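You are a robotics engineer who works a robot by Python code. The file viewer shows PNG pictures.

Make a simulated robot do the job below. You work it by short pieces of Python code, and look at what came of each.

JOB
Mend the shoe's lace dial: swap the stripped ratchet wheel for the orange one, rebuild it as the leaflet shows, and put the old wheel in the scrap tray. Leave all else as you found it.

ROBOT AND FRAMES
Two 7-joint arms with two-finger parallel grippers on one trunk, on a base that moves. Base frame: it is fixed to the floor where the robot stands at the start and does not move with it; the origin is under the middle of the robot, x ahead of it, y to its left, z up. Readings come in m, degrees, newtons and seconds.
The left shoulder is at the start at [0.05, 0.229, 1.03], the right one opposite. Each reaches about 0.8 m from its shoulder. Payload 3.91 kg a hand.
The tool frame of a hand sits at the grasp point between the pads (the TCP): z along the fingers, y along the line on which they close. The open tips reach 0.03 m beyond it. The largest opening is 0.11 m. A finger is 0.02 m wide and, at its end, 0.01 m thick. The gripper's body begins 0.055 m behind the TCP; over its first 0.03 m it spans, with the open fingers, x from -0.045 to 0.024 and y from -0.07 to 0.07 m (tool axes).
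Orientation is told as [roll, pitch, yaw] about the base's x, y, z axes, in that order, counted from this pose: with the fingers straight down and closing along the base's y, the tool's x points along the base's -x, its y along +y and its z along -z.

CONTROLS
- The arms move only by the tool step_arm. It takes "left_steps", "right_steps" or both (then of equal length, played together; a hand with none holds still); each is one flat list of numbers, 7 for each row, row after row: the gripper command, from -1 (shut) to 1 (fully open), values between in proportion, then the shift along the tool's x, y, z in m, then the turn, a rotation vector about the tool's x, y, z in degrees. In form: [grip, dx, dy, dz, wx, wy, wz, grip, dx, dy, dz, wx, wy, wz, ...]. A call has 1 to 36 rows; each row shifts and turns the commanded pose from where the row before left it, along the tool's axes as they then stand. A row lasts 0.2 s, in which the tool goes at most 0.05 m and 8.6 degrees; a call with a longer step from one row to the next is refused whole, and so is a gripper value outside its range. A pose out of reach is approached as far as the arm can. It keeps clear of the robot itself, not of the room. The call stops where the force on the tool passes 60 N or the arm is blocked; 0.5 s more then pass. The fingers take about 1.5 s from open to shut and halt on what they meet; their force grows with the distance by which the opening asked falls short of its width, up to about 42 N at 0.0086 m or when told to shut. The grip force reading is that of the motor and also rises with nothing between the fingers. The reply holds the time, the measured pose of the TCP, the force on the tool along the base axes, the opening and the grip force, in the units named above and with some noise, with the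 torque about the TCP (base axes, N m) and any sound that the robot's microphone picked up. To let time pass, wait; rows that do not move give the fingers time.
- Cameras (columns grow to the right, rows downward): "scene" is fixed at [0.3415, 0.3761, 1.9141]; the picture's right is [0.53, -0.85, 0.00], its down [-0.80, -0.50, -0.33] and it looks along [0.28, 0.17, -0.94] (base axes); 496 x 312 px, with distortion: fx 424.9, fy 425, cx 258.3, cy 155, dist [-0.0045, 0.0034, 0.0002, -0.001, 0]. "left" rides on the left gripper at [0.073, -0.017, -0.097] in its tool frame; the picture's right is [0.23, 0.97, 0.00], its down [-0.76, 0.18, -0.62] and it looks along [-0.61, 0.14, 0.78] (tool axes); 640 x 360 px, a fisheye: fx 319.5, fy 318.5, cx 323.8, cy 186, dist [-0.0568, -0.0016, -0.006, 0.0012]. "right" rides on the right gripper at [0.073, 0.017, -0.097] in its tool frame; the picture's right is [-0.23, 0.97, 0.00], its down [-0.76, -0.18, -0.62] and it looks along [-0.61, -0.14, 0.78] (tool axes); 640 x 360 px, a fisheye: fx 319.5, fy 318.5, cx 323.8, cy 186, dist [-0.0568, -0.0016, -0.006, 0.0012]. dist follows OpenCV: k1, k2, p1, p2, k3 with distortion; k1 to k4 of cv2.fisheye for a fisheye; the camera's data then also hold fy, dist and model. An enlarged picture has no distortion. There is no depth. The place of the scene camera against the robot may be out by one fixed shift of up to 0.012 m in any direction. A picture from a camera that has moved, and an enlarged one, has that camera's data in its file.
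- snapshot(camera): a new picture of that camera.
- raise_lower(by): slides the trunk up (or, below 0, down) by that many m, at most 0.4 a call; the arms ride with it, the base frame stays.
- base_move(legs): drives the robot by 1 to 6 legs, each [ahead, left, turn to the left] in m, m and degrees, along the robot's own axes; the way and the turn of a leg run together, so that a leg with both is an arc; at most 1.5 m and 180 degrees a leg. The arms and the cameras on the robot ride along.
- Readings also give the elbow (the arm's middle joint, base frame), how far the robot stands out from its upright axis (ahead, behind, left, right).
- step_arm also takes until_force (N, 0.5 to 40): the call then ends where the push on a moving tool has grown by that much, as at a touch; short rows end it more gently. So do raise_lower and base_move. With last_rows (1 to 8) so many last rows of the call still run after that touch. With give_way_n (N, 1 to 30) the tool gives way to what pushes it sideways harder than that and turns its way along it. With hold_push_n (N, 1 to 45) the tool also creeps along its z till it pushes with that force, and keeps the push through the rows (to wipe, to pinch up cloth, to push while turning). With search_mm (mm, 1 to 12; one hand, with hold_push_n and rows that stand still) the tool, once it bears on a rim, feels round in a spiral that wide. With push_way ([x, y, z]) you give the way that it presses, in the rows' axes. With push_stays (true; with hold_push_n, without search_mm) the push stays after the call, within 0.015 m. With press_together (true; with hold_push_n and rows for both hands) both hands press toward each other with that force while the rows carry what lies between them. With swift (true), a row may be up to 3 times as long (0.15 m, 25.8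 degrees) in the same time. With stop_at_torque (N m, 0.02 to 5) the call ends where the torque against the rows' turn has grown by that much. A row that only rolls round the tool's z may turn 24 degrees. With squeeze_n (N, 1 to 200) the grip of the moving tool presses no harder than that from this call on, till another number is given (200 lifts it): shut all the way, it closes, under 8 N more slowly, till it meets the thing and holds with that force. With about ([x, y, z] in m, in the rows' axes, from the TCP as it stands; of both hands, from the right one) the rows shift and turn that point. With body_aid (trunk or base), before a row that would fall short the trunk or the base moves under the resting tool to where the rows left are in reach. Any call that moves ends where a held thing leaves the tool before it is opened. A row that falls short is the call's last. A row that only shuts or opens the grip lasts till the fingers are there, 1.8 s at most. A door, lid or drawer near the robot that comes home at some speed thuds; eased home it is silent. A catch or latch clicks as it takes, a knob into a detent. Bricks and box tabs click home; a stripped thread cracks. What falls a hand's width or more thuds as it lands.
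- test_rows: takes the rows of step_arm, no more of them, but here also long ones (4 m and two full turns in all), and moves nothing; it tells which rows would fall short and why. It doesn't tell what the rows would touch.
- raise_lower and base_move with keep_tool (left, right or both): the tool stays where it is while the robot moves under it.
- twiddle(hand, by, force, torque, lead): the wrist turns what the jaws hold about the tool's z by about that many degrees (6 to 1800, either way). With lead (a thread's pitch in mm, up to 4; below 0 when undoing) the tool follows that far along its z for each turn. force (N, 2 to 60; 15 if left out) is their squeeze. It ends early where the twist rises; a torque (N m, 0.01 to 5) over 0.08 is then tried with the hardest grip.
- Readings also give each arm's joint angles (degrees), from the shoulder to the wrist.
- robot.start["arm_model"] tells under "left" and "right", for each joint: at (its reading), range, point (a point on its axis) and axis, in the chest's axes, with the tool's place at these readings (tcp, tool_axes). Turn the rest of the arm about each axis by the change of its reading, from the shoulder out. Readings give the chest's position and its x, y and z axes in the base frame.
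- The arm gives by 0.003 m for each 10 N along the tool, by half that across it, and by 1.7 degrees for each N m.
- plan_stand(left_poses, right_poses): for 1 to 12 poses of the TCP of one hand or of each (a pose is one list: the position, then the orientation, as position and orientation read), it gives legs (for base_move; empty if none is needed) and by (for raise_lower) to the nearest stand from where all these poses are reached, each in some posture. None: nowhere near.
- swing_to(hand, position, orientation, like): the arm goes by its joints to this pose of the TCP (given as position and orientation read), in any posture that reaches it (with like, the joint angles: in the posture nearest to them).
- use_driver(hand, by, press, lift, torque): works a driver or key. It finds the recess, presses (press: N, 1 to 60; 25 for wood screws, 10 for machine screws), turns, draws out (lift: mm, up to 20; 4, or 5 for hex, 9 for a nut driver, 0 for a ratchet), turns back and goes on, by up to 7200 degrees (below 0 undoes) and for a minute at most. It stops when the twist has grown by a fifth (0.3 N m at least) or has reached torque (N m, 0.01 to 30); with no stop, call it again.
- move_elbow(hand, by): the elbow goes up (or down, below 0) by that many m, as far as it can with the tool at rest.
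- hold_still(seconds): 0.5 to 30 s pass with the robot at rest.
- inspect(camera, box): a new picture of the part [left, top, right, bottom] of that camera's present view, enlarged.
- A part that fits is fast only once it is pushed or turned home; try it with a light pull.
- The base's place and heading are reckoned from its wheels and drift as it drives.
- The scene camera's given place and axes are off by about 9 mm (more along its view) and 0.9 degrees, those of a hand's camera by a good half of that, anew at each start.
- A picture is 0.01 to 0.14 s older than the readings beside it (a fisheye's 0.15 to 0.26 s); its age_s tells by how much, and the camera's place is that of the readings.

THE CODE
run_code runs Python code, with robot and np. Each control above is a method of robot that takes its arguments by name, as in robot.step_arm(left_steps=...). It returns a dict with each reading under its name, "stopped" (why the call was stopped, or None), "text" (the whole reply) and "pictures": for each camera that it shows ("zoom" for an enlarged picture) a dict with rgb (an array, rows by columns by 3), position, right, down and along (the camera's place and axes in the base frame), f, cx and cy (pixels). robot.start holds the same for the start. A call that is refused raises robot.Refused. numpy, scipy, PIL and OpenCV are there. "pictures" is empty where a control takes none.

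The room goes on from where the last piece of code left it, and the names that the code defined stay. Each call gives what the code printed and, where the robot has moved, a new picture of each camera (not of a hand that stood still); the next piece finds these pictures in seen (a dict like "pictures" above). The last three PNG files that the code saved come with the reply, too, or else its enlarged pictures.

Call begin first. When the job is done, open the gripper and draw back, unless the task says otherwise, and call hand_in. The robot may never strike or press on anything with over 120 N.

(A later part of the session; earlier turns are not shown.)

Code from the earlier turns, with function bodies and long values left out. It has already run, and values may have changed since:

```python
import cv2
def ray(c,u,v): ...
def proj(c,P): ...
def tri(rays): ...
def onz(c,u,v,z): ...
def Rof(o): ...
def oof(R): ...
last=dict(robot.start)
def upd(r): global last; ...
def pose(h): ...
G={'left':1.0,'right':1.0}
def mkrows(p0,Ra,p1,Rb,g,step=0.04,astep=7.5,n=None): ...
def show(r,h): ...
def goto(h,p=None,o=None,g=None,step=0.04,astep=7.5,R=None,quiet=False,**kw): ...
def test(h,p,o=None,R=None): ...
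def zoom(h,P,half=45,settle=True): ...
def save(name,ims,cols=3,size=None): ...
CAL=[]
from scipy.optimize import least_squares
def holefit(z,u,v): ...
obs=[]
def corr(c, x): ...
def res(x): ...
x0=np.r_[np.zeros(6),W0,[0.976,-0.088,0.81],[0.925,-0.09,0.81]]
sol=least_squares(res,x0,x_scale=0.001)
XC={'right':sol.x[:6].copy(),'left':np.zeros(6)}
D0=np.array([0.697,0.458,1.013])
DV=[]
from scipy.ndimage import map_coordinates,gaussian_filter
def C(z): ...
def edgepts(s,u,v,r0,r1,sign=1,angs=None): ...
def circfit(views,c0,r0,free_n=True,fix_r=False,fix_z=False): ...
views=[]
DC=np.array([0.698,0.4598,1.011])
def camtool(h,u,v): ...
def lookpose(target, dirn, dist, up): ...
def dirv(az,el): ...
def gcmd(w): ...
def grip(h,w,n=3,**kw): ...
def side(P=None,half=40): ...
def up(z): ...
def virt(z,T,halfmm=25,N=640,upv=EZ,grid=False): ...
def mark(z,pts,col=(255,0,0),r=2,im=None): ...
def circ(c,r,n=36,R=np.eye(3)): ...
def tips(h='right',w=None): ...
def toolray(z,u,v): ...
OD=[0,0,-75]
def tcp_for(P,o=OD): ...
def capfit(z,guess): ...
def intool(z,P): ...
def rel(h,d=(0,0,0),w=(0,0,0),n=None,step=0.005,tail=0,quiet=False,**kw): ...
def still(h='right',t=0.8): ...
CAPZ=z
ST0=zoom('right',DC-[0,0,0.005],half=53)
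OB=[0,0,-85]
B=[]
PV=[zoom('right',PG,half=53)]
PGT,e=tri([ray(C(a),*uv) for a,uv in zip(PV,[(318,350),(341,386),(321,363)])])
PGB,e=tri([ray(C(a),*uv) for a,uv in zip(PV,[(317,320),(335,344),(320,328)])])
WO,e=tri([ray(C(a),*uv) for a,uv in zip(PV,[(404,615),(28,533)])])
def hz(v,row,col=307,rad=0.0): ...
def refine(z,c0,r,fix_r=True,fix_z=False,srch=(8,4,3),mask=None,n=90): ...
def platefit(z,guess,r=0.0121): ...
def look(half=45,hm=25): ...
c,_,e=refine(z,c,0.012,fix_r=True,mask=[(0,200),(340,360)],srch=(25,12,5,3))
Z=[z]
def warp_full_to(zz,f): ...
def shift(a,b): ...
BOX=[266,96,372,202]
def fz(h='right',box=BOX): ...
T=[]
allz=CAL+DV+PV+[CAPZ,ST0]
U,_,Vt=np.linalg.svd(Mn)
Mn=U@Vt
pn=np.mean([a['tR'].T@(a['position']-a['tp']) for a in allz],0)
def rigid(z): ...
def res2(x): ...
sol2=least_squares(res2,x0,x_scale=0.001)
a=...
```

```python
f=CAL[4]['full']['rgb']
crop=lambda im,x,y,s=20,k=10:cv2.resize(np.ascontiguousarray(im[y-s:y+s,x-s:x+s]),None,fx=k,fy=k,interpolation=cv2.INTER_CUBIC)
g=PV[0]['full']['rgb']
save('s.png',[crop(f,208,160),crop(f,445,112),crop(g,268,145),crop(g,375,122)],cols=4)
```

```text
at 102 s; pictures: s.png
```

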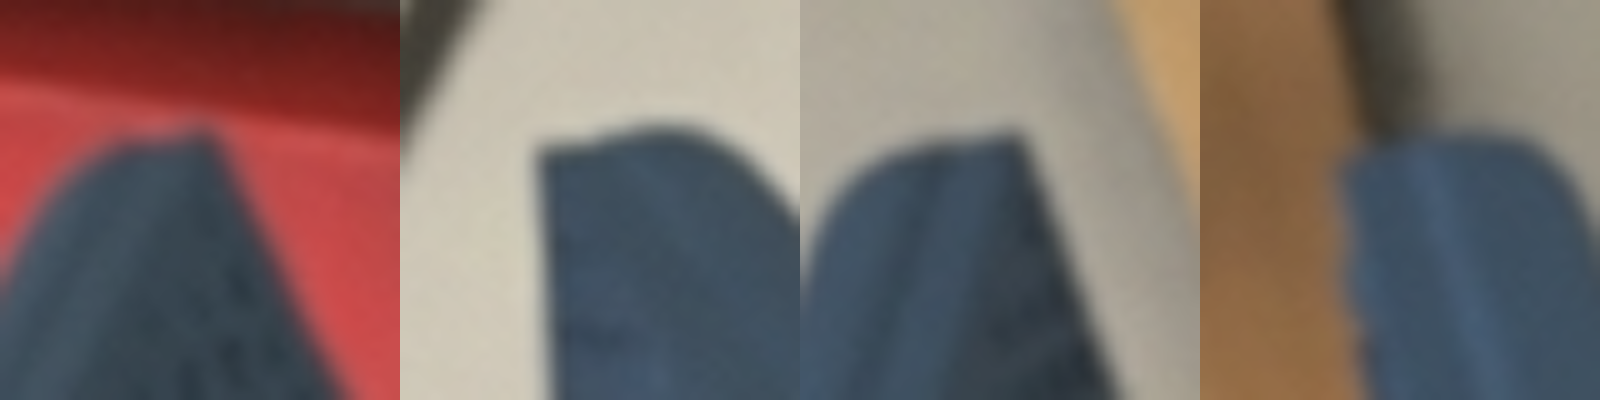

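```python
def fullz(z):
    d=dict(z['full']);d['tp'],d['tR']=z['tp'],z['tR'];return d
fo=[(fullz(CAL[4]),0.1102,(209.3,152.7),(438.5,106.8),0.4),(fullz(PV[0]),0.0442,(270.3,138.2),(369.0,117.8),0.4),(T[0],0.0364,(79,252),(564,152),2.0),(B[0],0.0442,(183,506),(478,445),1.5)]
pv=[(a,0,uv) for a,uv in zip(PV,[(318,350),(341,386),(321,363)])]+[(a,1,uv) for a,uv in zip(PV,[(317,320),(335,344),(320,328)])]+[(a,2,uv) for a,uv in zip(PV,[(404,615),(28,533)])]
def res3(x,pr=False):
    o=[]
    for z_,i,uv,w in obs: o+=list(w*(proj(corr(rigid(z_),x),x[6+3*i:9+3*i])-uv)/2.0)
    for z_,i,uv in pv: o+=list((proj(corr(rigid(z_),x),x[15+3*i:18+3*i])-uv)/2.5)
    xt,zt,gp,yc=x[24:28];n0=len(o)
    for z_,w,l,r_,sg in fo:
        for s_,uv in ((-1,l),(1,r_)):
            o+=list((proj(corr(rigid(z_),x),z_['tp']+z_['tR']@[xt,yc+s_*(w/2+gp),zt])-uv)/sg)
    if pr: print('fingers',np.round(o[n0:],1))
    cc=x[28:31];rr=x[31]
    for z_,pts in views:
        cam=corr(rigid(z_),x)
        for p in pts[::10]: o.append((np.linalg.norm(onz(cam,*p,cc[2])-cc)-rr)/0.0004)
    o+=list(x[:3]/0.004)+list(x[3:6]/np.radians(0.5))+[yc/0.0003,(xt-0.010)/0.001]
    return np.array(o)
x1=np.r_[sol2.x,PGT,PGB,WO,0.01,0.024,0.0005,0,DC,0.009]
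sol3=least_squares(res3,x1,x_scale=0.001);x=sol3.x
print(x[:3]*1000,np.degrees(x[3:6]),x[6:24].reshape(-1,3).round(4),x[24:28].round(4),x[28:].round(4),sol3.cost);res3(x,True)
print((np.sqrt(np.diag(np.linalg.inv(sol3.jac.T@sol3.jac)))*1000).round(2))
```

```text
[ 2.88963601 -2.17485928 -2.98780189] [-0.20210102 -0.67738299 -0.21429131] [[ 0.9463 -0.0693  0.82  ]
 [ 0.9771 -0.0887  0.8083]
 [ 0.9222 -0.0962  0.8085]
 [ 0.94   -0.0338  0.8193]
 [ 0.94   -0.0337  0.8134]
 [ 0.9452 -0.0719  0.8188]] [0.0095 0.0297 0.0011 0.0002] [0.699  0.4603 1.005  0.0091] 46.20345556480081
fingers [ 0.9  0.4  0.6 -0.8 -0.6 -0.1 -0.6  0.5  0.3  0.6  0.4 -0.1 -0.6 -0.2
 -0.8 -0.5]
[0.42 0.53 0.92 2.11 2.12 1.77 0.11 0.11 0.44 0.3  0.28 0.63 0.2  0.24
 0.53 0.19 0.22 0.49 0.19 0.22 0.5  0.32 0.41 0.55 0.46 1.   0.14 0.16
 0.18 0.15 0.68 0.09]
at 102 s; pictures: none, as the robot has not moved
```

```python
XR=sol3.x[:6].copy();ZT=0.0297;GC=np.array([0,0.0002,0])
LOFF=np.array([0.0002,0,-0.007])
def C(z):
    if z.get('hand')=='right': return corr(rigid(z),XR)
    if z.get('hand')=='left':
        d=dict(z);d['position']=np.array(z['position'])+LOFF;return d
    return z
DC=np.array([0.699,0.4603,1.005])
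PGT,PGB,WO=sol3.x[15:18].copy(),sol3.x[18:21].copy(),sol3.x[21:24].copy()
def tips(h='right',w=None):
    p,R=pose(h);w=last[h+'_grip_width'] if w is None else w
    return np.array([p+R@[x,s*(w/2+0.001),ZT] for s in (-1,1) for x in (-0.0095,0,0.0095)])
def look(hm=25):
    z=zoom('right',DC-[0,0,0.006],half=53);s=side(DC+[0,0,0.002],half=45)
    return z,virt(s,DC-[0,0,0.005],hm)
def fitplate(z,uv,zg,r=0.0121):
    g=onz(C(z),*uv,zg)
    c,_,e=refine(z,g,r,fix_z=True,mask=[(0,200),(340,360)],srch=(10,5))
    c,_,e=refine(z,c,r,mask=[(0,200),(340,360)],srch=(4,3))
    return c,e
z,v=look()
c,_,e=refine(z,DC-[0,0,0.006],0.0121,fix_z=True,mask=[(0,200),(340,360)],srch=(15,8,4))
c,rr,e=refine(z,c,0.0121,fix_z=True,fix_r=False,mask=[(0,200),(340,360)],srch=(4,3))
print(c,rr,e,intool(z,c).round(4),last['right_position'])
im=mark(v,tips());im=mark(v,circ(DC-[0,0,0.006],0.012),(0,255,0),1,im)
save('s.png',[mark(z,np.r_[circ(c,rr),tips()],r=1),im])
```

```text
[0.69925984 0.46022321 0.999     ] 0.01193958934524239 0.17565753824159303 [0.0016 0.0015 0.0268] [0.6982, 0.4583, 1.0258]
at 102 s; pictures: scene, s.png
```

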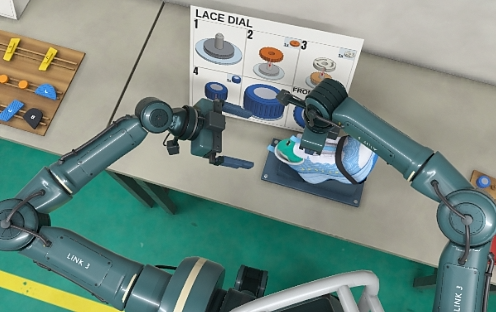

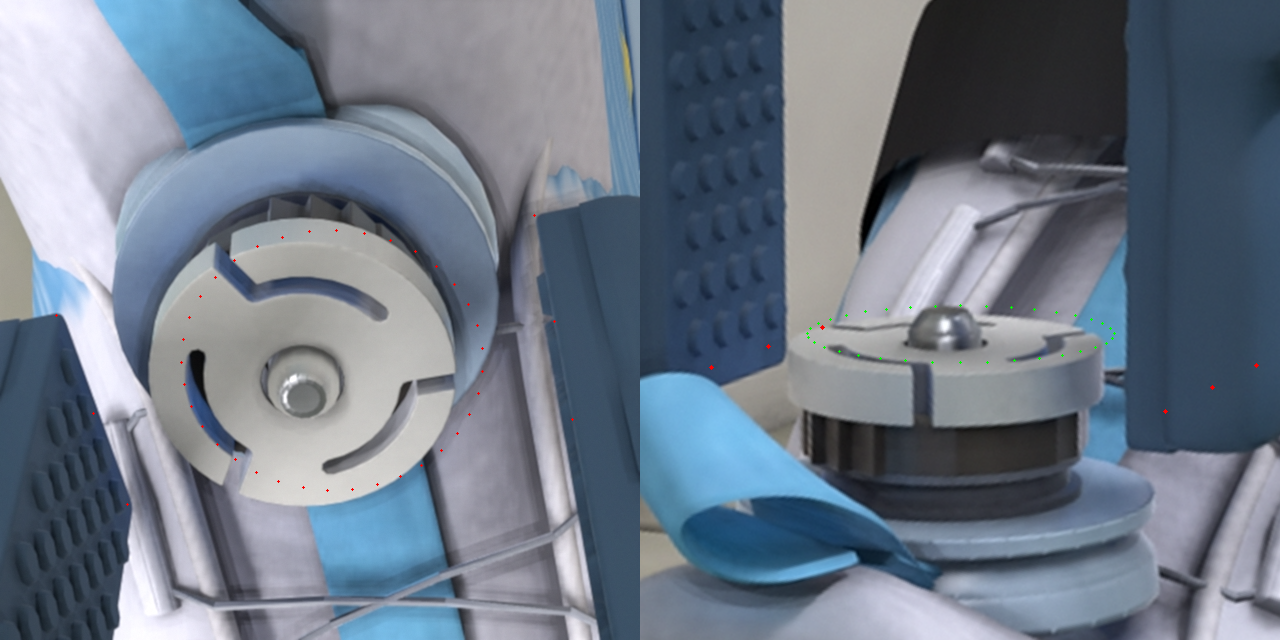

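```python
def gradimg(z,s=1.5):
    im=np.stack([gaussian_filter(z['rgb'][...,k].astype(float),s) for k in range(3)],-1)
    return np.gradient(im,axis=1),np.gradient(im,axis=0)
def cscore(cam,gx,gy,c,rings,n=72):
    sc=[]
    for dz,r,mask in rings:
        cc=c+[0,0,dz];uv=proj(cam,circ(cc,r,n));c2=uv.mean(0)
        t=np.roll(uv,-1,0)-np.roll(uv,1,0);nr=np.stack([t[:,1],-t[:,0]],1);nr/=np.linalg.norm(nr,axis=1)[:,None]
        a=np.degrees(np.arctan2(uv[:,1]-c2[1],uv[:,0]-c2[0]))%360
        m=np.ones(n,bool) if mask is None else np.any([(a>=lo)&(a<=hi) for lo,hi in mask],0)
        g=np.stack([map_coordinates(gx[...,k],[uv[m,1],uv[m,0]],order=1)*nr[m,0]+map_coordinates(gy[...,k],[uv[m,1],uv[m,0]],order=1)*nr[m,1] for k in range(3)],1)
        sc.append(np.mean(np.sqrt(np.linalg.norm(g,axis=1))))
    return np.mean(sc)
from scipy.optimize import minimize
def find(z,c0,rings,span=0.004,zs=(0,),free_z=True):
    cam=C(z);gx,gy=gradimg(z,2.5);best=(-1,None)
    for dz in zs:
        for dx in np.arange(-span,span+1e-9,0.0004):
            for dy in np.arange(-span,span+1e-9,0.0004):
                c=np.array(c0)+[dx,dy,dz];s=cscore(cam,gx,gy,c,rings,36)
                if s>best[0]: best=(s,c)
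    gx,gy=gradimg(z,1.2);c=best[1]
    los=c-cam['position'];los/=abs(los[2])
    f=lambda q:c+np.array([q[0],q[1],0])*1e-3+(los*q[2]*1e-3 if free_z else 0)
    s=minimize(lambda q:-cscore(cam,gx,gy,f(q),rings),np.zeros(3),method='Nelder-Mead',options=dict(initial_simplex=np.array([[0,0,0],[.3,0,0],[0,.3,0],[0,0,1.5]]),xatol=0.01,fatol=1e-4))
    return f(s.x),-s.fun
PLATE=[(0,0.012,[(0,200),(340,360)]),(0,0.0031,None),(-0.004,0.012,[(215,325)])]
def drawr(z,c,rings,im=None,col=(255,0,0)):
    return mark(z,np.concatenate([circ(c+[0,0,dz],r,24 if r<0.005 else 48) for dz,r,m in rings]),col,1,im)
c,sc=find(z,DC-[0,0,0.006],PLATE);print(c,sc,intool(z,c).round(4))
save('s.png',[drawr(z,c,PLATE)])
```

```text
[0.69684412 0.46014853 1.0011866 ] 4.6013249851931874 [ 0.0022 -0.0009  0.0246]
at 102 s; pictures: s.png
```

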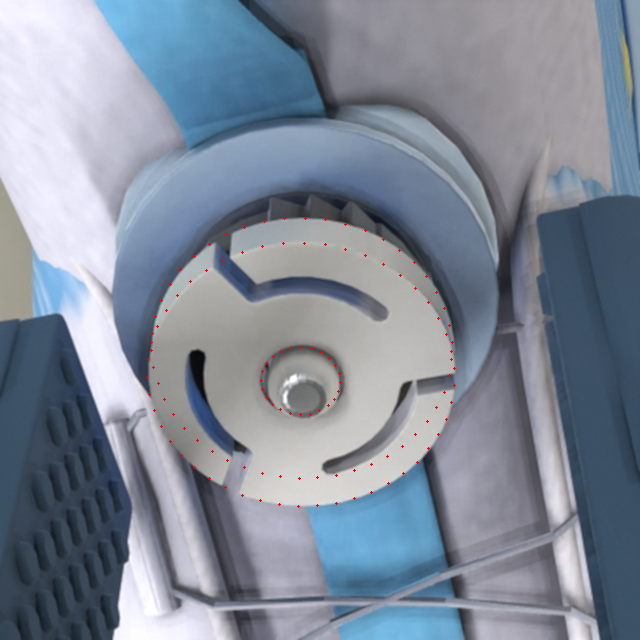

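```python
G['right']=-1
r=upd(robot.step_arm(right_steps=[-1,0,0,0,0,0,0]*4,squeeze_n=10));show(r,'right')
still()
z,v=look()
c,sc=find(z,c,PLATE,span=0.003);print(c,sc,intool(z,c).round(4))
save('s.png',[drawr(z,c,PLATE),v])
```

```text
right p [0.6976 0.4584 1.0259] o [0.0, 0.0, -75.0] F [-2.2, -1.0, 0.8] M [0.0, 0.04, 0.03] w 0.0224 gf 6.5 stopped: None
   > right joints allow a turn about the tool's z of: [190.0, -150.0]
right p [0.6976 0.4584 1.0259] o [0.0, 0.2, -75.0] F [-2.8, 0.5, -0.7] M [0.01, 0.1, 0.01] w 0.0224 gf 6.0 stopped: None
[0.69738231 0.46030656 1.00137418] 3.8948329210054387 [0.0018 0.0003 0.0245]
at 106 s; pictures: scene, right, s.png
```

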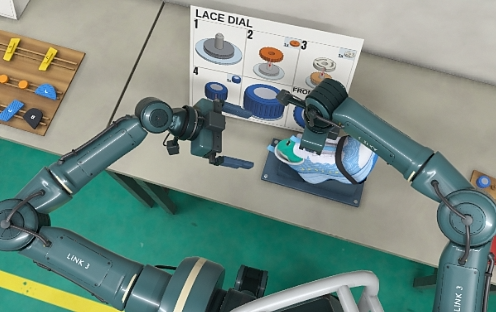

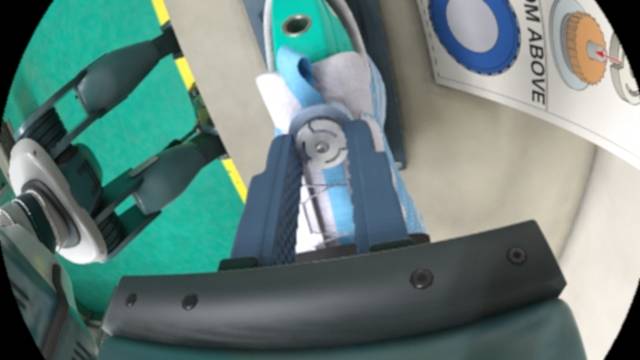

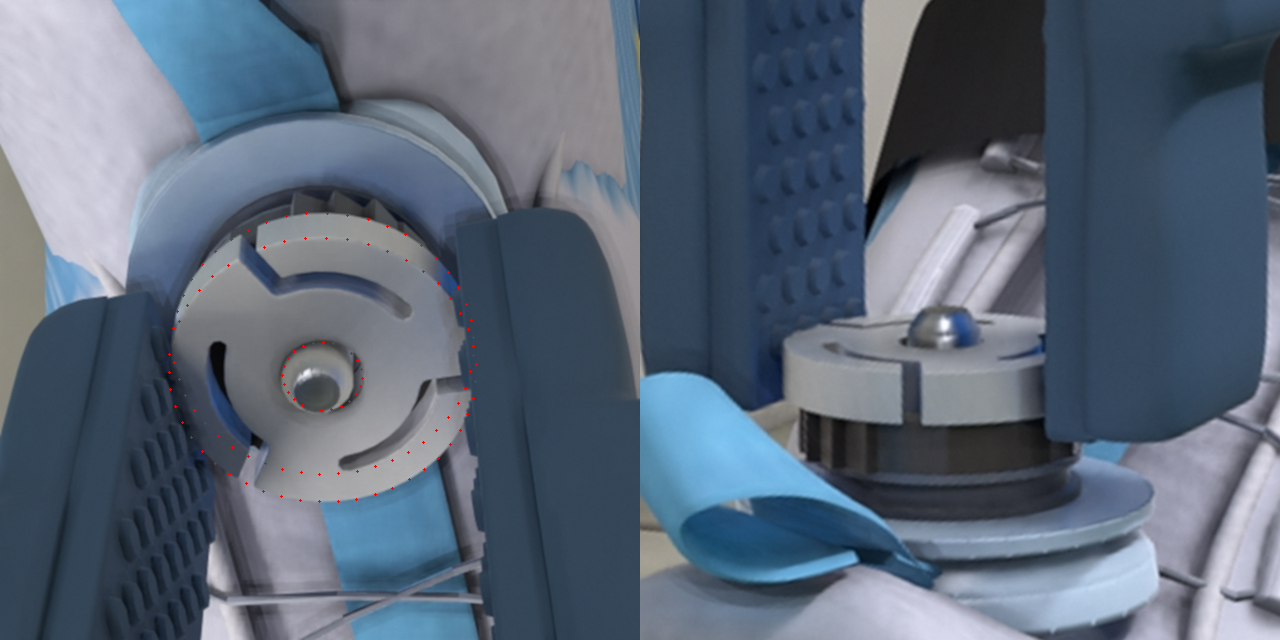

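```python
r=rel('right',(0,-0.0006,0))
r=rel('right',(0,0,-0.004),step=0.001,until_force=6)
z,v=look()
save('s.png',[z,v])
```

```text
right p [0.6976 0.4584 1.0259] o [0.0, 0.2, -75.0] F [0.5, -0.5, 1.9] M [0.04, 0.05, -0.01] w 0.0224 gf 6.6 stopped: None
   > right joints allow a turn about the tool's z of: [190.0, -150.0]
right p [0.6984 0.4593 1.0284] o [0.1, 0.1, -75.0] F [0.2, -1.3, -0.2] M [0.02, -0.03, -0.04] w 0.0224 gf 5.9 stopped: None
   > right joints allow a turn about the tool's z of: [190.0, -150.0]
at 108 s; pictures: scene, s.png
```

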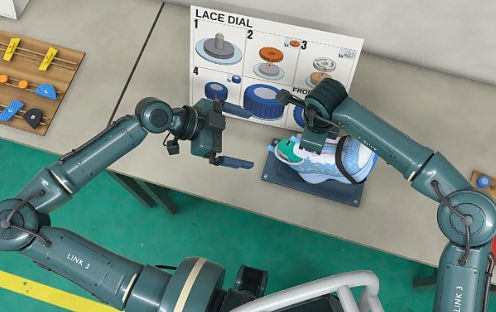

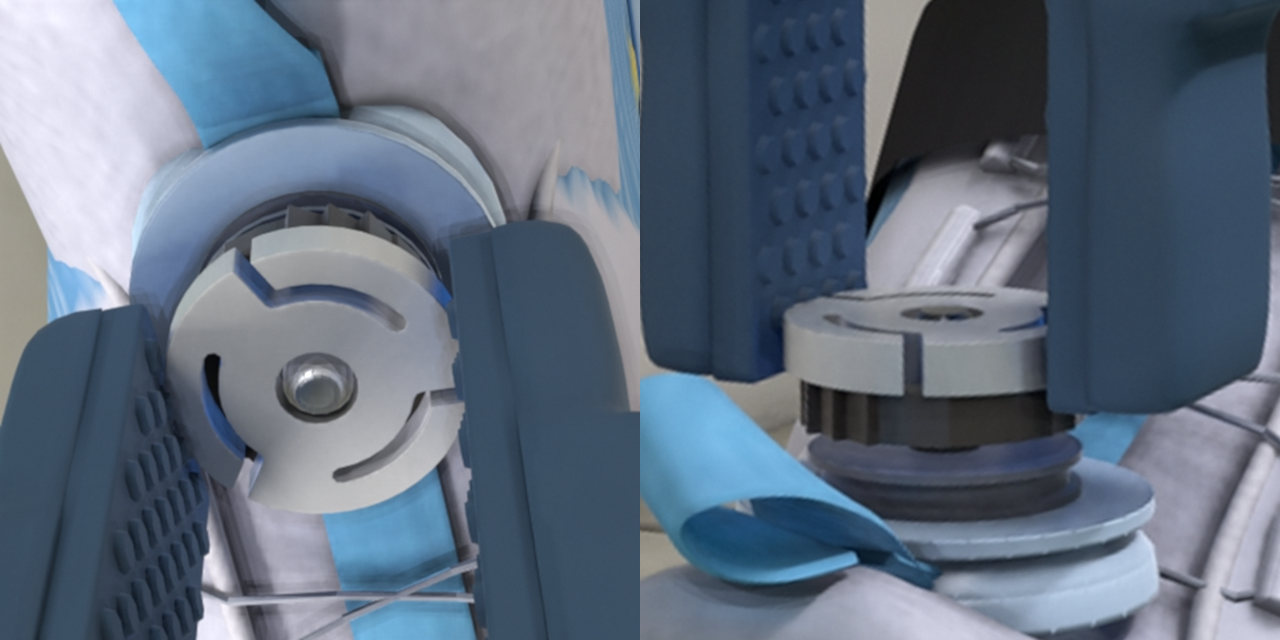

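```python
r=rel('right',(0,0,0.005),step=0.001,until_force=2)
z,v0=look()
r=grip('right',0.031)
z,v=look()
c,sc=find(z,c,PLATE,span=0.003);print(c,sc,intool(z,c).round(4))
save('s.png',[v0,drawr(z,c,PLATE),v])
```

```text
right p [0.6988 0.4585 1.0261] o [0.1, 0.1, -75.0] F [0.1, 1.2, 0.4] M [0.03, 0.02, 0.0] w 0.0224 gf 6.3 stopped: stopped in row 5 (right hand): the force on the tool changed by as much as was asked; the commanded pose now lies on the row's line, as far along as the tool got
   > right joints allow a turn about the tool's z of: [190.0, -150.0]
   > stopped in row 5 (right hand): the force on the tool changed by as much as was asked; the commanded pose now lies on the row's line, as far along as the tool got
right p [0.6988 0.4586 1.0261] o [0.1, 0.1, -75.0] F [0.2, -0.5, -0.6] M [-0.03, 0.0, 0.04] w 0.0307 gf 0.2 stopped: None
   > right joints allow a turn about the tool's z of: [190.0, -150.0]
[0.69866639 0.46040146 1.00142865] 4.4687257868809205 [0.0017 0.0003 0.0247]
at 111 s; pictures: scene, right, s.png
```

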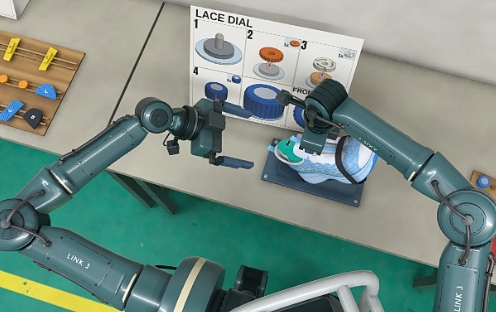

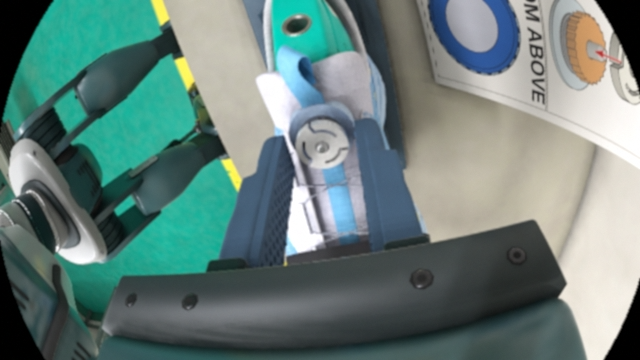

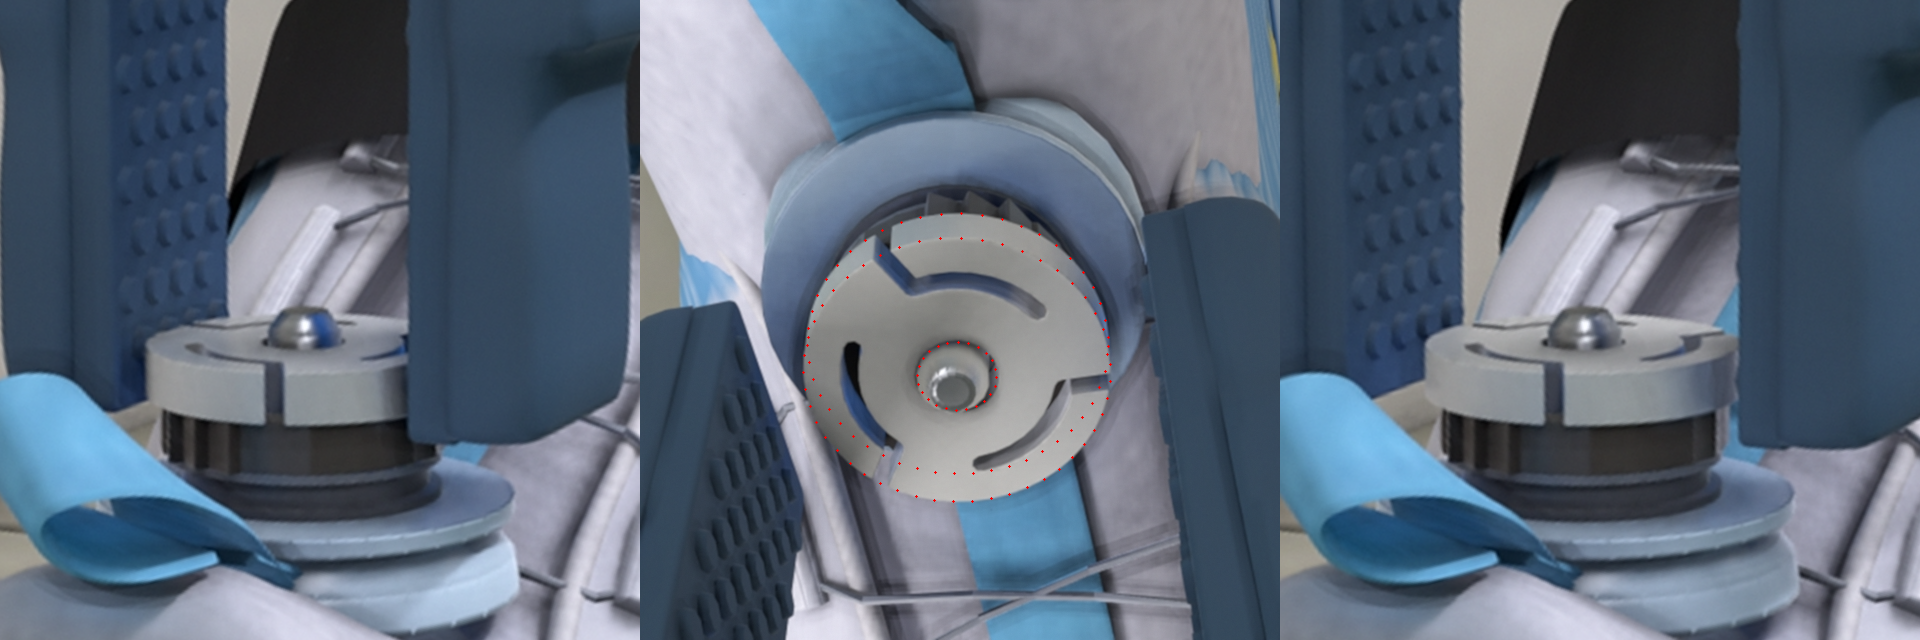

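```python
def servo(target,rings,c,tol=(0.001,0.0006,0.0004),it=5,lk=None,gain=0.7):
    for i in range(it+1):
        z=zoom('right',c,half=53)
        c,sc=find(z,c,rings,span=0.003);t=intool(z,c);e=t-np.array(target)
        print('  in tool',(t*1000).round(1),'score',round(sc,2),last['right_position'])
        if np.all(np.abs(e)<tol) or i==it: break
        e=np.where(np.abs(e)<np.array(tol)*0.6,0,e)
        rel('right',e*(1 if np.linalg.norm(e)>0.003 else gain),quiet=True,until_force=4)
    return z,c
z,c=servo([0.001,0.0002,0.0266],PLATE,c,tol=(0.0015,0.0008,0.0004))
_,v=look()
save('s.png',[drawr(z,c,PLATE),v])
```

```text
in tool [ 1.8  0.3 24.6] score 4.63 [0.6988, 0.4585, 1.0261]
  in tool [ 1.7  0.2 25.8] score 4.61 [0.6987, 0.458, 1.0271]
  in tool [ 1.8  0.3 26.7] score 4.58 [0.6988, 0.4586, 1.0277]
at 114 s; pictures: scene, s.png
```

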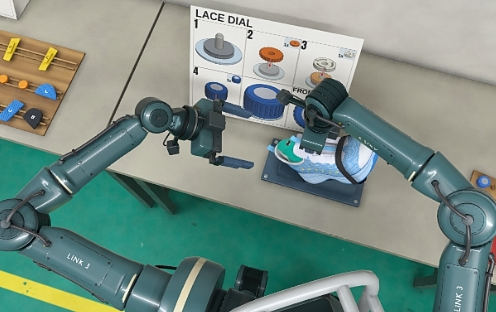

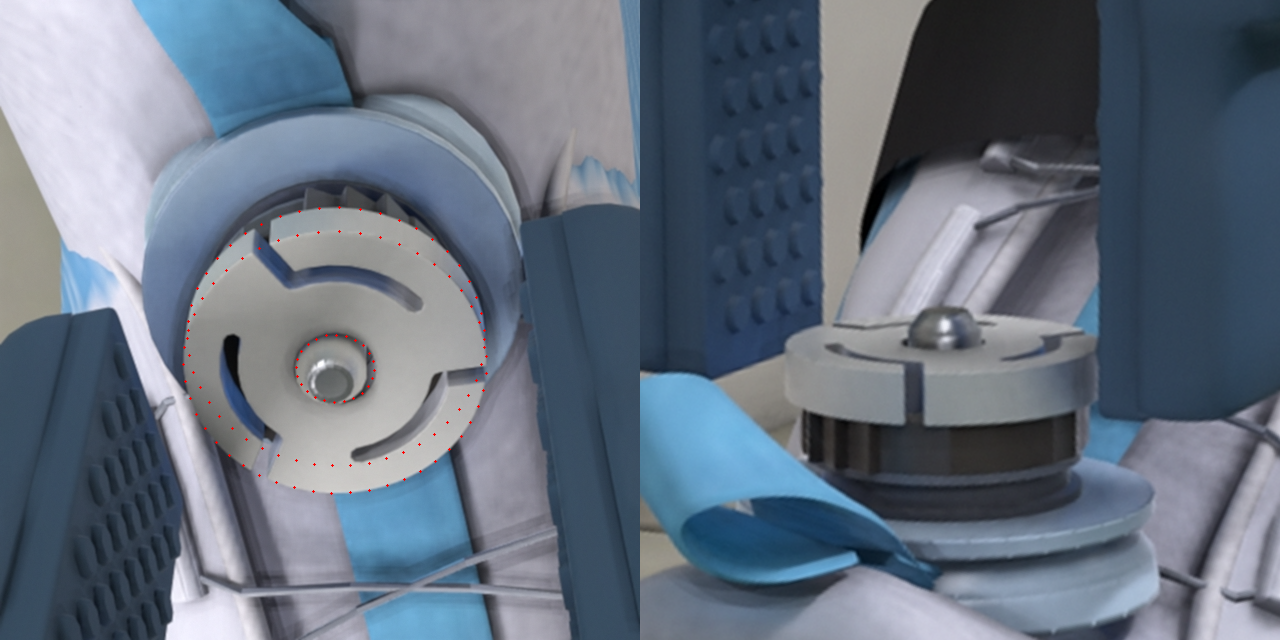

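```python
G['right']=-1
r=upd(robot.step_arm(right_steps=[-1,0,0,0,0,0,0]*4,squeeze_n=12));show(r,'right')
still()
z,v0=look()
c,sc=find(z,c,PLATE,span=0.002);print(c,sc,intool(z,c).round(4))
r=rel('right',(0,0,-0.004),step=0.001,until_force=6)
z,v=look()
save('s.png',[v0,z,v])
```

```text
right p [0.6988 0.4586 1.0276] o [0.1, 0.1, -75.0] F [0.9, 0.3, 0.3] M [-0.02, 0.0, -0.02] w 0.0224 gf 10.0 stopped: None
   > right joints allow a turn about the tool's z of: [190.0, -150.0]
right p [0.6988 0.4586 1.0276] o [0.1, 0.1, -75.0] F [-0.2, 0.7, 0.7] M [0.0, -0.03, 0.0] w 0.0224 gf 9.7 stopped: None
[0.69863986 0.46035214 1.00076882] 4.1140344283028245 [0.0017 0.0003 0.0268]
right p [0.6994 0.4591 1.0329] o [0.1, 0.1, -75.0] F [-0.3, -0.1, -0.8] M [0.0, 0.0, 0.01] w 0.0224 gf 9.9 stopped: None
   > right joints allow a turn about the tool's z of: [190.0, -150.0]
at 119 s; pictures: scene, right, s.png
```

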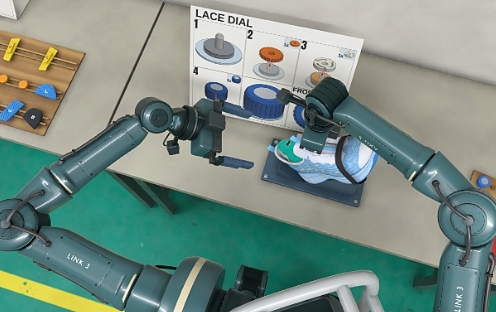

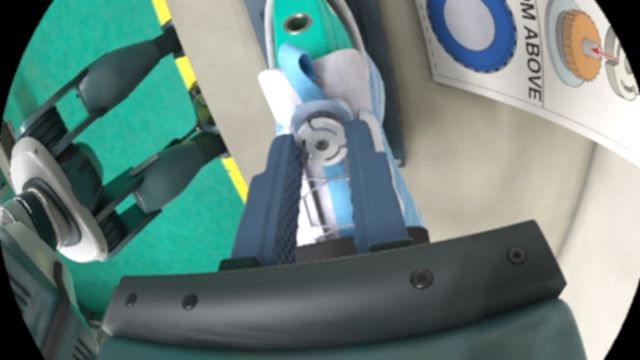

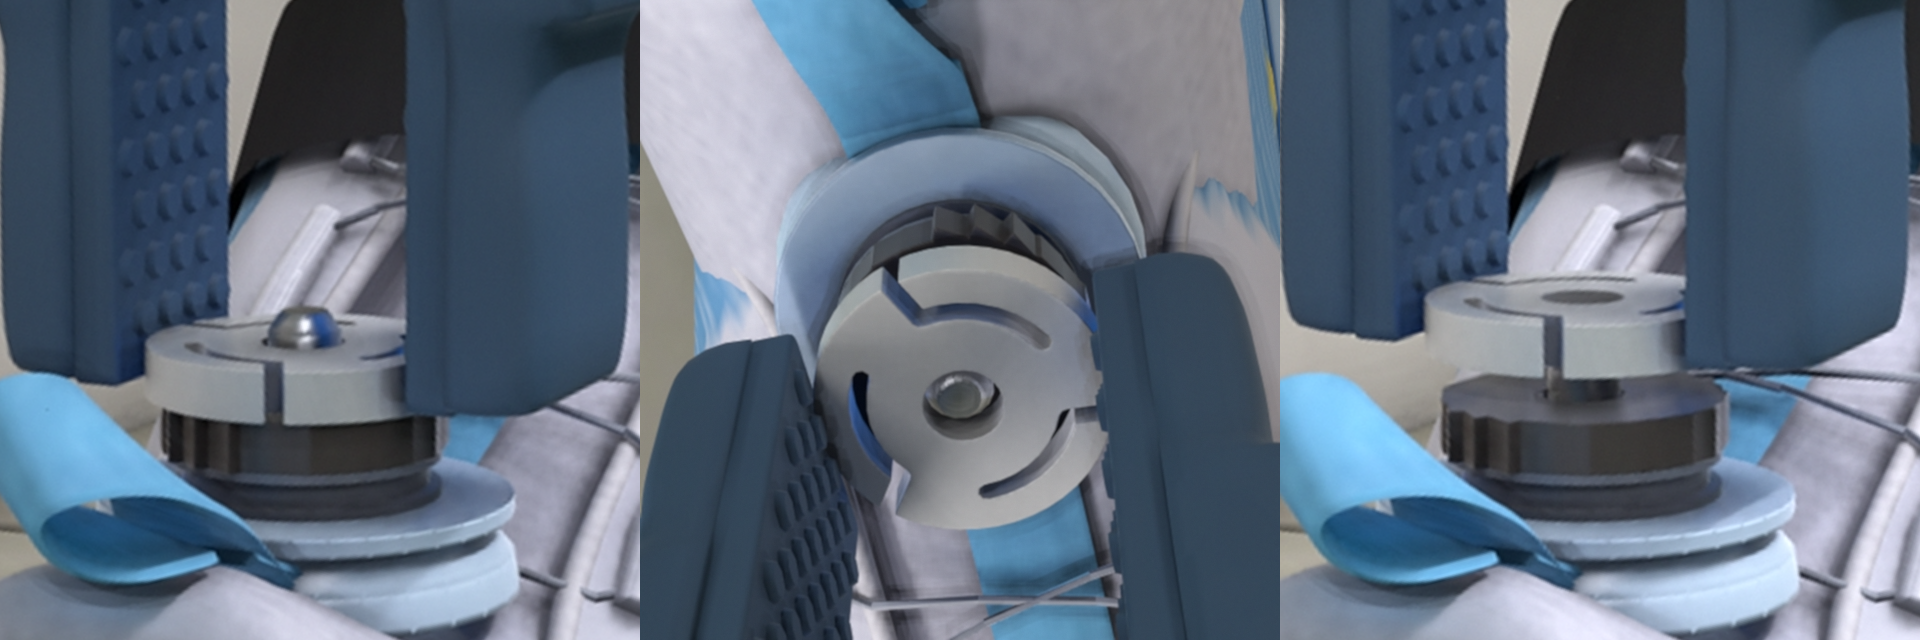

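```python
r=rel('right',(0,0,-0.012),step=0.002,until_force=6)
r=goto('right',[0.70,0.459,1.14],OD,step=0.025)
r=goto('right',[0.92,0.0,1.12],OB,step=0.03)
r=goto('right',PGT+[0,0,0.031+0.045],OB,step=0.025)
z=zoom('right',PGT+[0,0.012,0.012],half=80)
p,R=pose('right')
c,sc=find(z,p+R@[0.0017,0.0003,0.0268],PLATE,span=0.002);HP=intool(z,c);print(HP.round(4),sc)
PEG=[(0,0.0069,None)]
im=drawr(z,c,PLATE);im=drawr(z,PGB,PEG,im,(0,255,0))
save('s.png',[im])
```

```text
right p [0.6979 0.4587 1.0429] o [0.1, 0.1, -75.0] F [0.1, 0.2, -0.6] M [0.0, 0.02, 0.01] w 0.0224 gf 10.0 stopped: None
   > right joints allow a turn about the tool's z of: [200.0, -150.0]
right p [0.7006 0.4587 1.1416] o [0.1, 0.2, -75.0] F [0.0, -0.1, 0.8] M [-0.02, -0.01, 0.03] w 0.0224 gf 9.3 stopped: None
   > right joints allow a turn about the tool's z of: [210.0, -140.0]
right p [ 0.9225 -0.0014  1.122 ] o [-0.1, -0.2, -84.7] F [-0.6, 0.7, 0.3] M [-0.01, 0.03, -0.01] w 0.0224 gf 9.2 stopped: None
   > right joints allow a turn about the tool's z of: [250.0, -90.0]
right p [ 0.938  -0.0319  0.8955] o [-0.1, 0.0, -85.1] F [0.0, 0.7, 0.2] M [0.0, -0.02, 0.0] w 0.0224 gf 9.7 stopped: None
   > right joints allow a turn about the tool's z of: [250.0, -90.0]
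[0.0017 0.0002 0.0269] 3.354806692569254
at 128 s; pictures: scene, right, s.png
```

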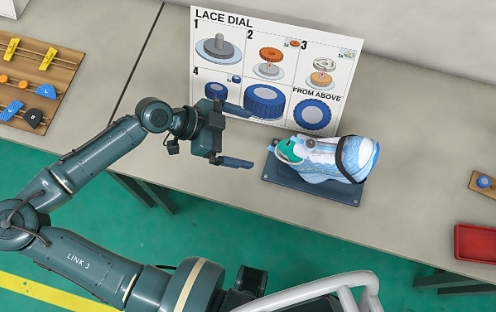

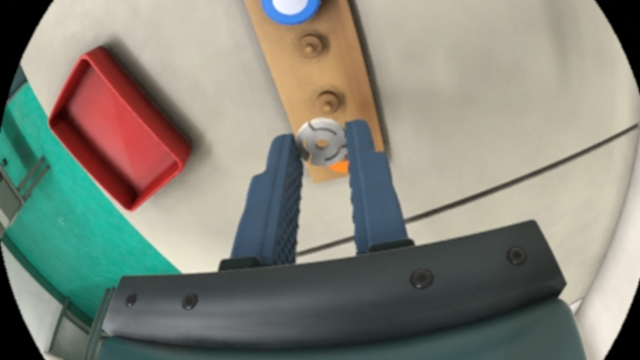

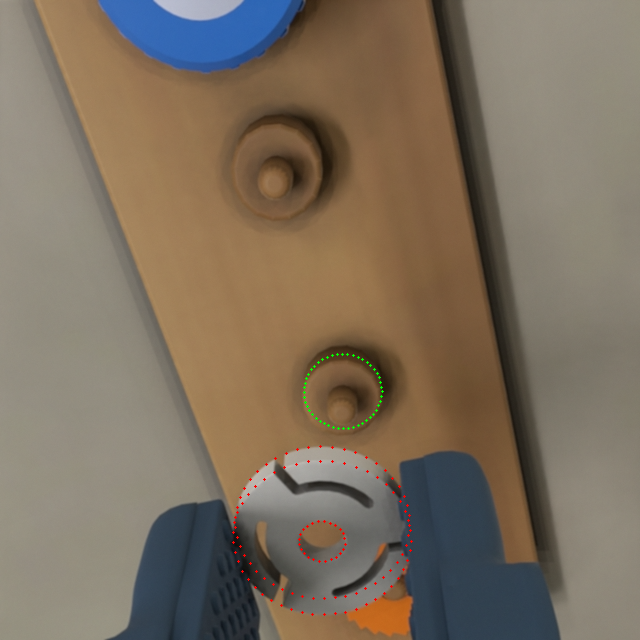

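```python
p1=onz(C(z),341,410,PGT[2]);p2=onz(C(z),275,182,PGT[2]);D21=p1-p2;print(p1,p2,D21,np.linalg.norm(D21))
t=intool(z,p1)-(HP+[0,0,0.004+0.004]);print(t)
r=rel('right',t,step=0.005,until_force=3)
z=zoom('right',PGT+[0,0.018,0.0],half=70)
im=drawr(z,p2-[0,0,0.006],PEG,None,(0,255,0));im=drawr(z,p1-[0,0,0.006],PEG,im,(0,255,0));im=mark(z,[p1,p2],im=im)
print(proj(C(z),[p1,p2]))
save('s.png',[im,z])
```

```text
[ 0.9396077  -0.03438033  0.81934194] [0.93487344 0.0036385  0.81934194] [ 0.00473425 -0.03801884  0.        ] 0.03831246696065335
[-0.00440438  0.00155818  0.04175486]
right p [ 0.94   -0.0348  0.8512] o [-0.1, 0.0, -85.1] F [0.8, -0.3, 0.4] M [0.01, 0.02, -0.04] w 0.0224 gf 9.7 stopped: None
   > right joints allow a turn about the tool's z of: [250.0, -90.0]
[[363.92189251 530.00315545]
 [260.80641663 212.80774055]]
at 131 s; pictures: scene, right, s.png
```

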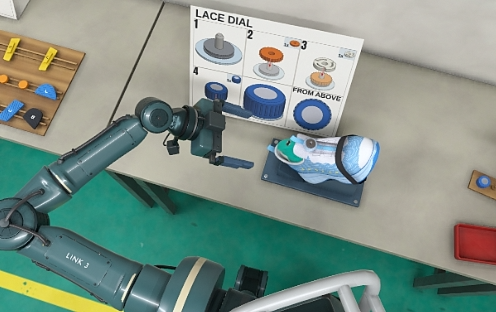

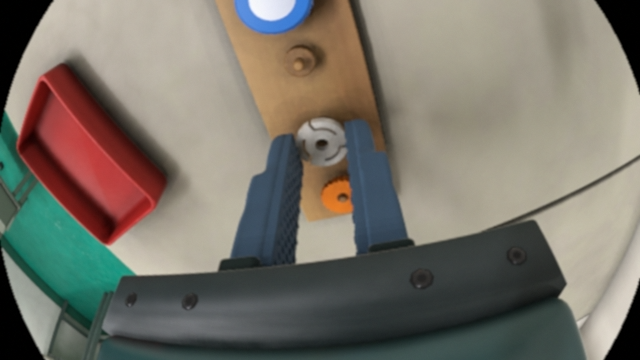

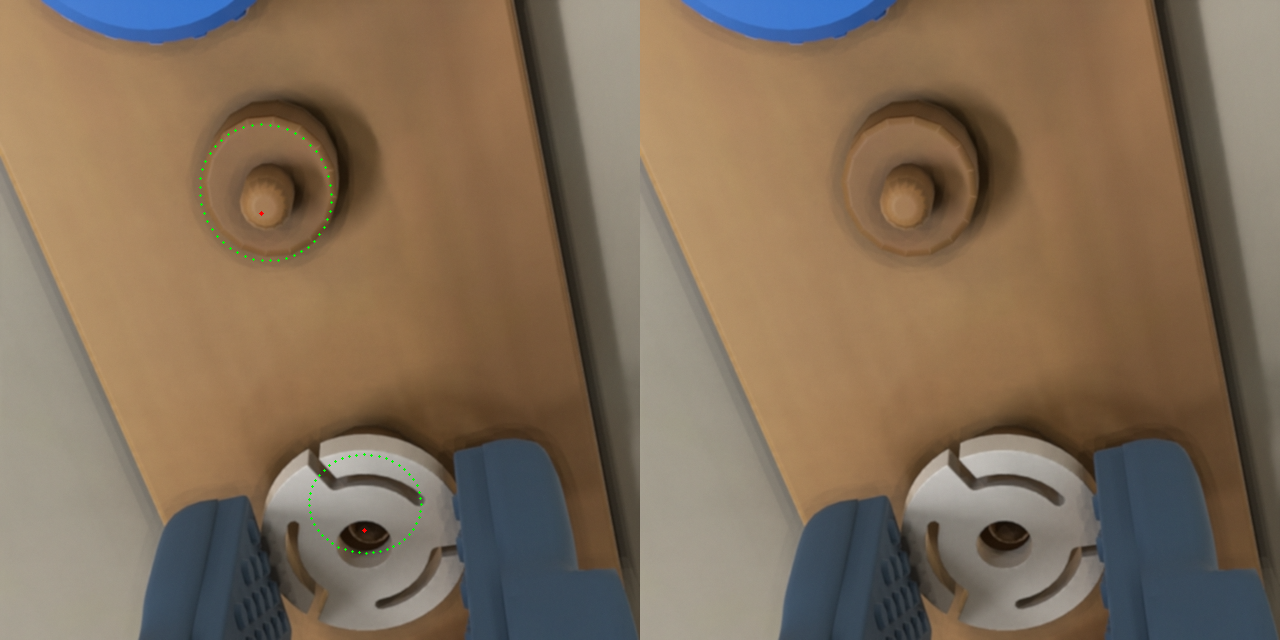

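```python
q=onz(C(z),265,205,PGT[2])+D21;t=intool(z,q)-HP;print(t)
r=rel('right',(t[0],t[1],0.002),step=0.001,until_force=3)
r=rel('right',(0,0,0.008),step=0.001,until_force=3)
still()
z=zoom('right',PGT+[0,0.0,0.0],half=53)
save('s.png',[z])
```

```text
[-0.00049646  0.00028414  0.00535702]
right p [ 0.9408 -0.0361  0.8495] o [-0.1, 0.0, -85.1] F [0.2, -0.5, -0.6] M [0.02, 0.03, 0.02] w 0.0224 gf 9.6 stopped: None
   > right joints allow a turn about the tool's z of: [250.0, -90.0]
right p [ 0.9418 -0.0358  0.8447] o [-0.1, 0.0, -85.1] F [-0.8, -0.1, 0.1] M [0.03, 0.01, -0.02] w 0.0224 gf 9.5 stopped: stopped in row 8 (right hand): the force on the tool changed by as much as was asked; the commanded pose now lies on the row's line, as far along as the tool got
   > right joints allow a turn about the tool's z of: [250.0, -90.0]
   > stopped in row 8 (right hand): the force on the tool changed by as much as was asked; the commanded pose now lies on the row's line, as far along as the tool got
right p [ 0.9418 -0.0358  0.8447] o [-0.1, 0.0, -85.1] F [0.1, 0.7, 0.3] M [-0.03, 0.02, -0.01] w 0.0224 gf 9.6 stopped: None
at 135 s; pictures: scene, right, s.png
```

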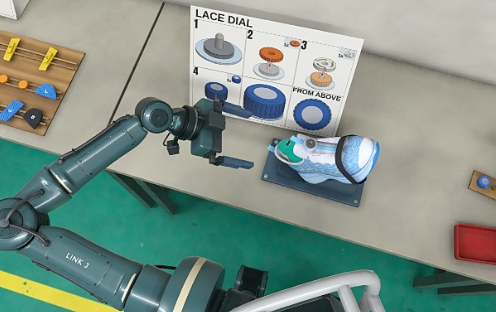

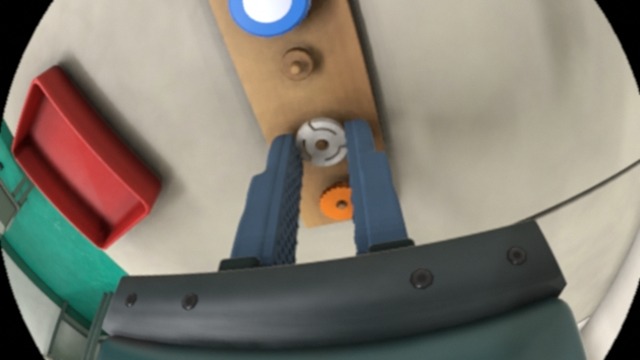

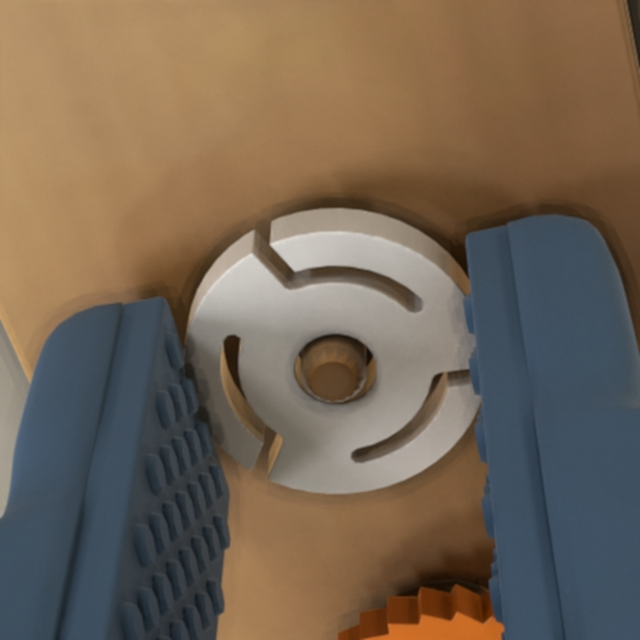

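```python
r=grip('right',0.033)
PLP=np.array(last['right_position'])
r=rel('right',(0,0,-0.03),step=0.006)
zP=zoom('right',PGT+[0,-0.01,0.0],half=70)
r=goto('right',[0.92,0.0,1.12],OB)
r=goto('right',[0.70,0.459,1.13],OD)
r=goto('right',[0.699,0.459,1.040],OD,step=0.015)
z,v=look()
save('s.png',[zP,z,v])
```

```text
right p [ 0.9418 -0.0359  0.8447] o [-0.1, 0.0, -85.1] F [0.1, -0.3, -0.6] M [-0.02, -0.03, -0.02] w 0.0334 gf 0.1 stopped: None
   > right joints allow a turn about the tool's z of: [250.0, -90.0]
right p [ 0.9405 -0.0363  0.8753] o [-0.1, 0.0, -85.1] F [0.5, 0.4, -0.1] M [-0.04, 0.02, -0.03] w 0.0334 gf 0.1 stopped: None
   > right joints allow a turn about the tool's z of: [250.0, -90.0]
right p [ 0.9237 -0.0013  1.1219] o [-0.1, 0.0, -85.0] F [0.1, 0.0, 0.4] M [0.02, -0.01, 0.01] w 0.0334 gf 0.1 stopped: None
   > right joints allow a turn about the tool's z of: [250.0, -90.0]
right p [0.6993 0.4604 1.131 ] o [0.1, 0.1, -75.0] F [0.1, 0.0, 0.2] M [0.0, -0.02, 0.0] w 0.0334 gf 0.1 stopped: None
   > right joints allow a turn about the tool's z of: [210.0, -140.0]
right p [0.6985 0.4583 1.0377] o [0.2, 0.1, -75.0] F [-0.2, -0.9, -0.1] M [0.02, -0.01, -0.01] w 0.0334 gf 0.0 stopped: None
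   > right joints allow a turn about the tool's z of: [210.0, -150.0]
at 146 s; pictures: scene, right, s.png
```

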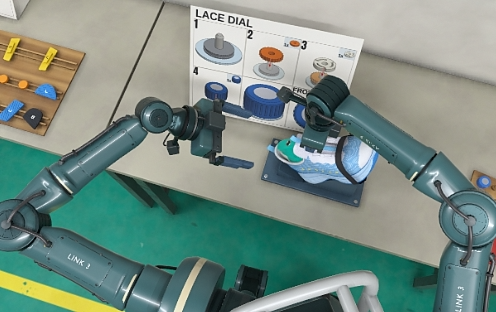

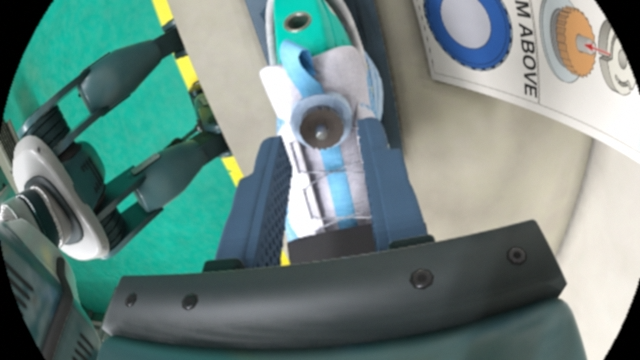

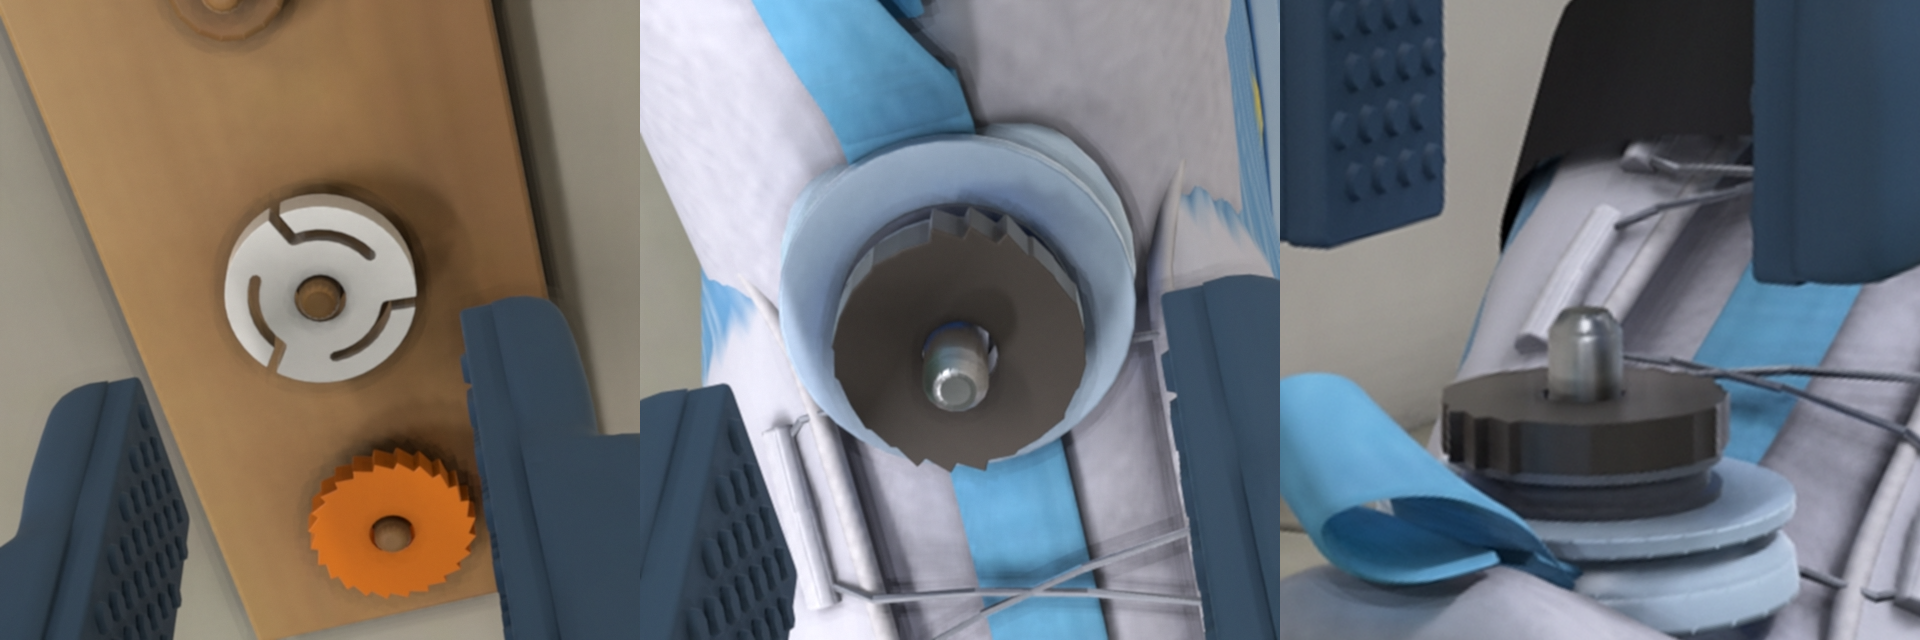

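```python
tipP=onz(C(z),315,389,1.0028)
g=tipP-[0,0,0.0068]
for rb in (0.0155,0.0158,0.016,0.0163):
    BASE=[(-0.008,rb,[(165,360),(0,10)]),(0.0068,0.0016,None)]
    c,sc=find(z,g,BASE,span=0.0012);print(rb,c.round(4),sc,intool(z,c).round(4))
BASE=[(-0.008,0.016,[(165,360),(0,10)]),(0.0068,0.0016,None)]
c,sc=find(z,g,BASE,span=0.0012)
im=drawr(z,c,BASE);im=drawr(z,c,[(0,0.011,None)],im,(0,255,0))
save('s.png',[im])
```

```text
0.0155 [0.6975 0.463  1.0004] 3.6590416148610245 [0.0047 0.     0.0372]
0.0158 [0.6979 0.4597 0.995 ] 3.4339438850540733 [ 0.0014 -0.0004  0.0426]
0.016 [0.6978 0.4597 0.9952] 3.5395162964301354 [ 0.0014 -0.0006  0.0424]
0.0163 [0.6977 0.4598 0.9951] 3.491236112503903 [ 0.0015 -0.0007  0.0425]
at 146 s; pictures: s.png
```

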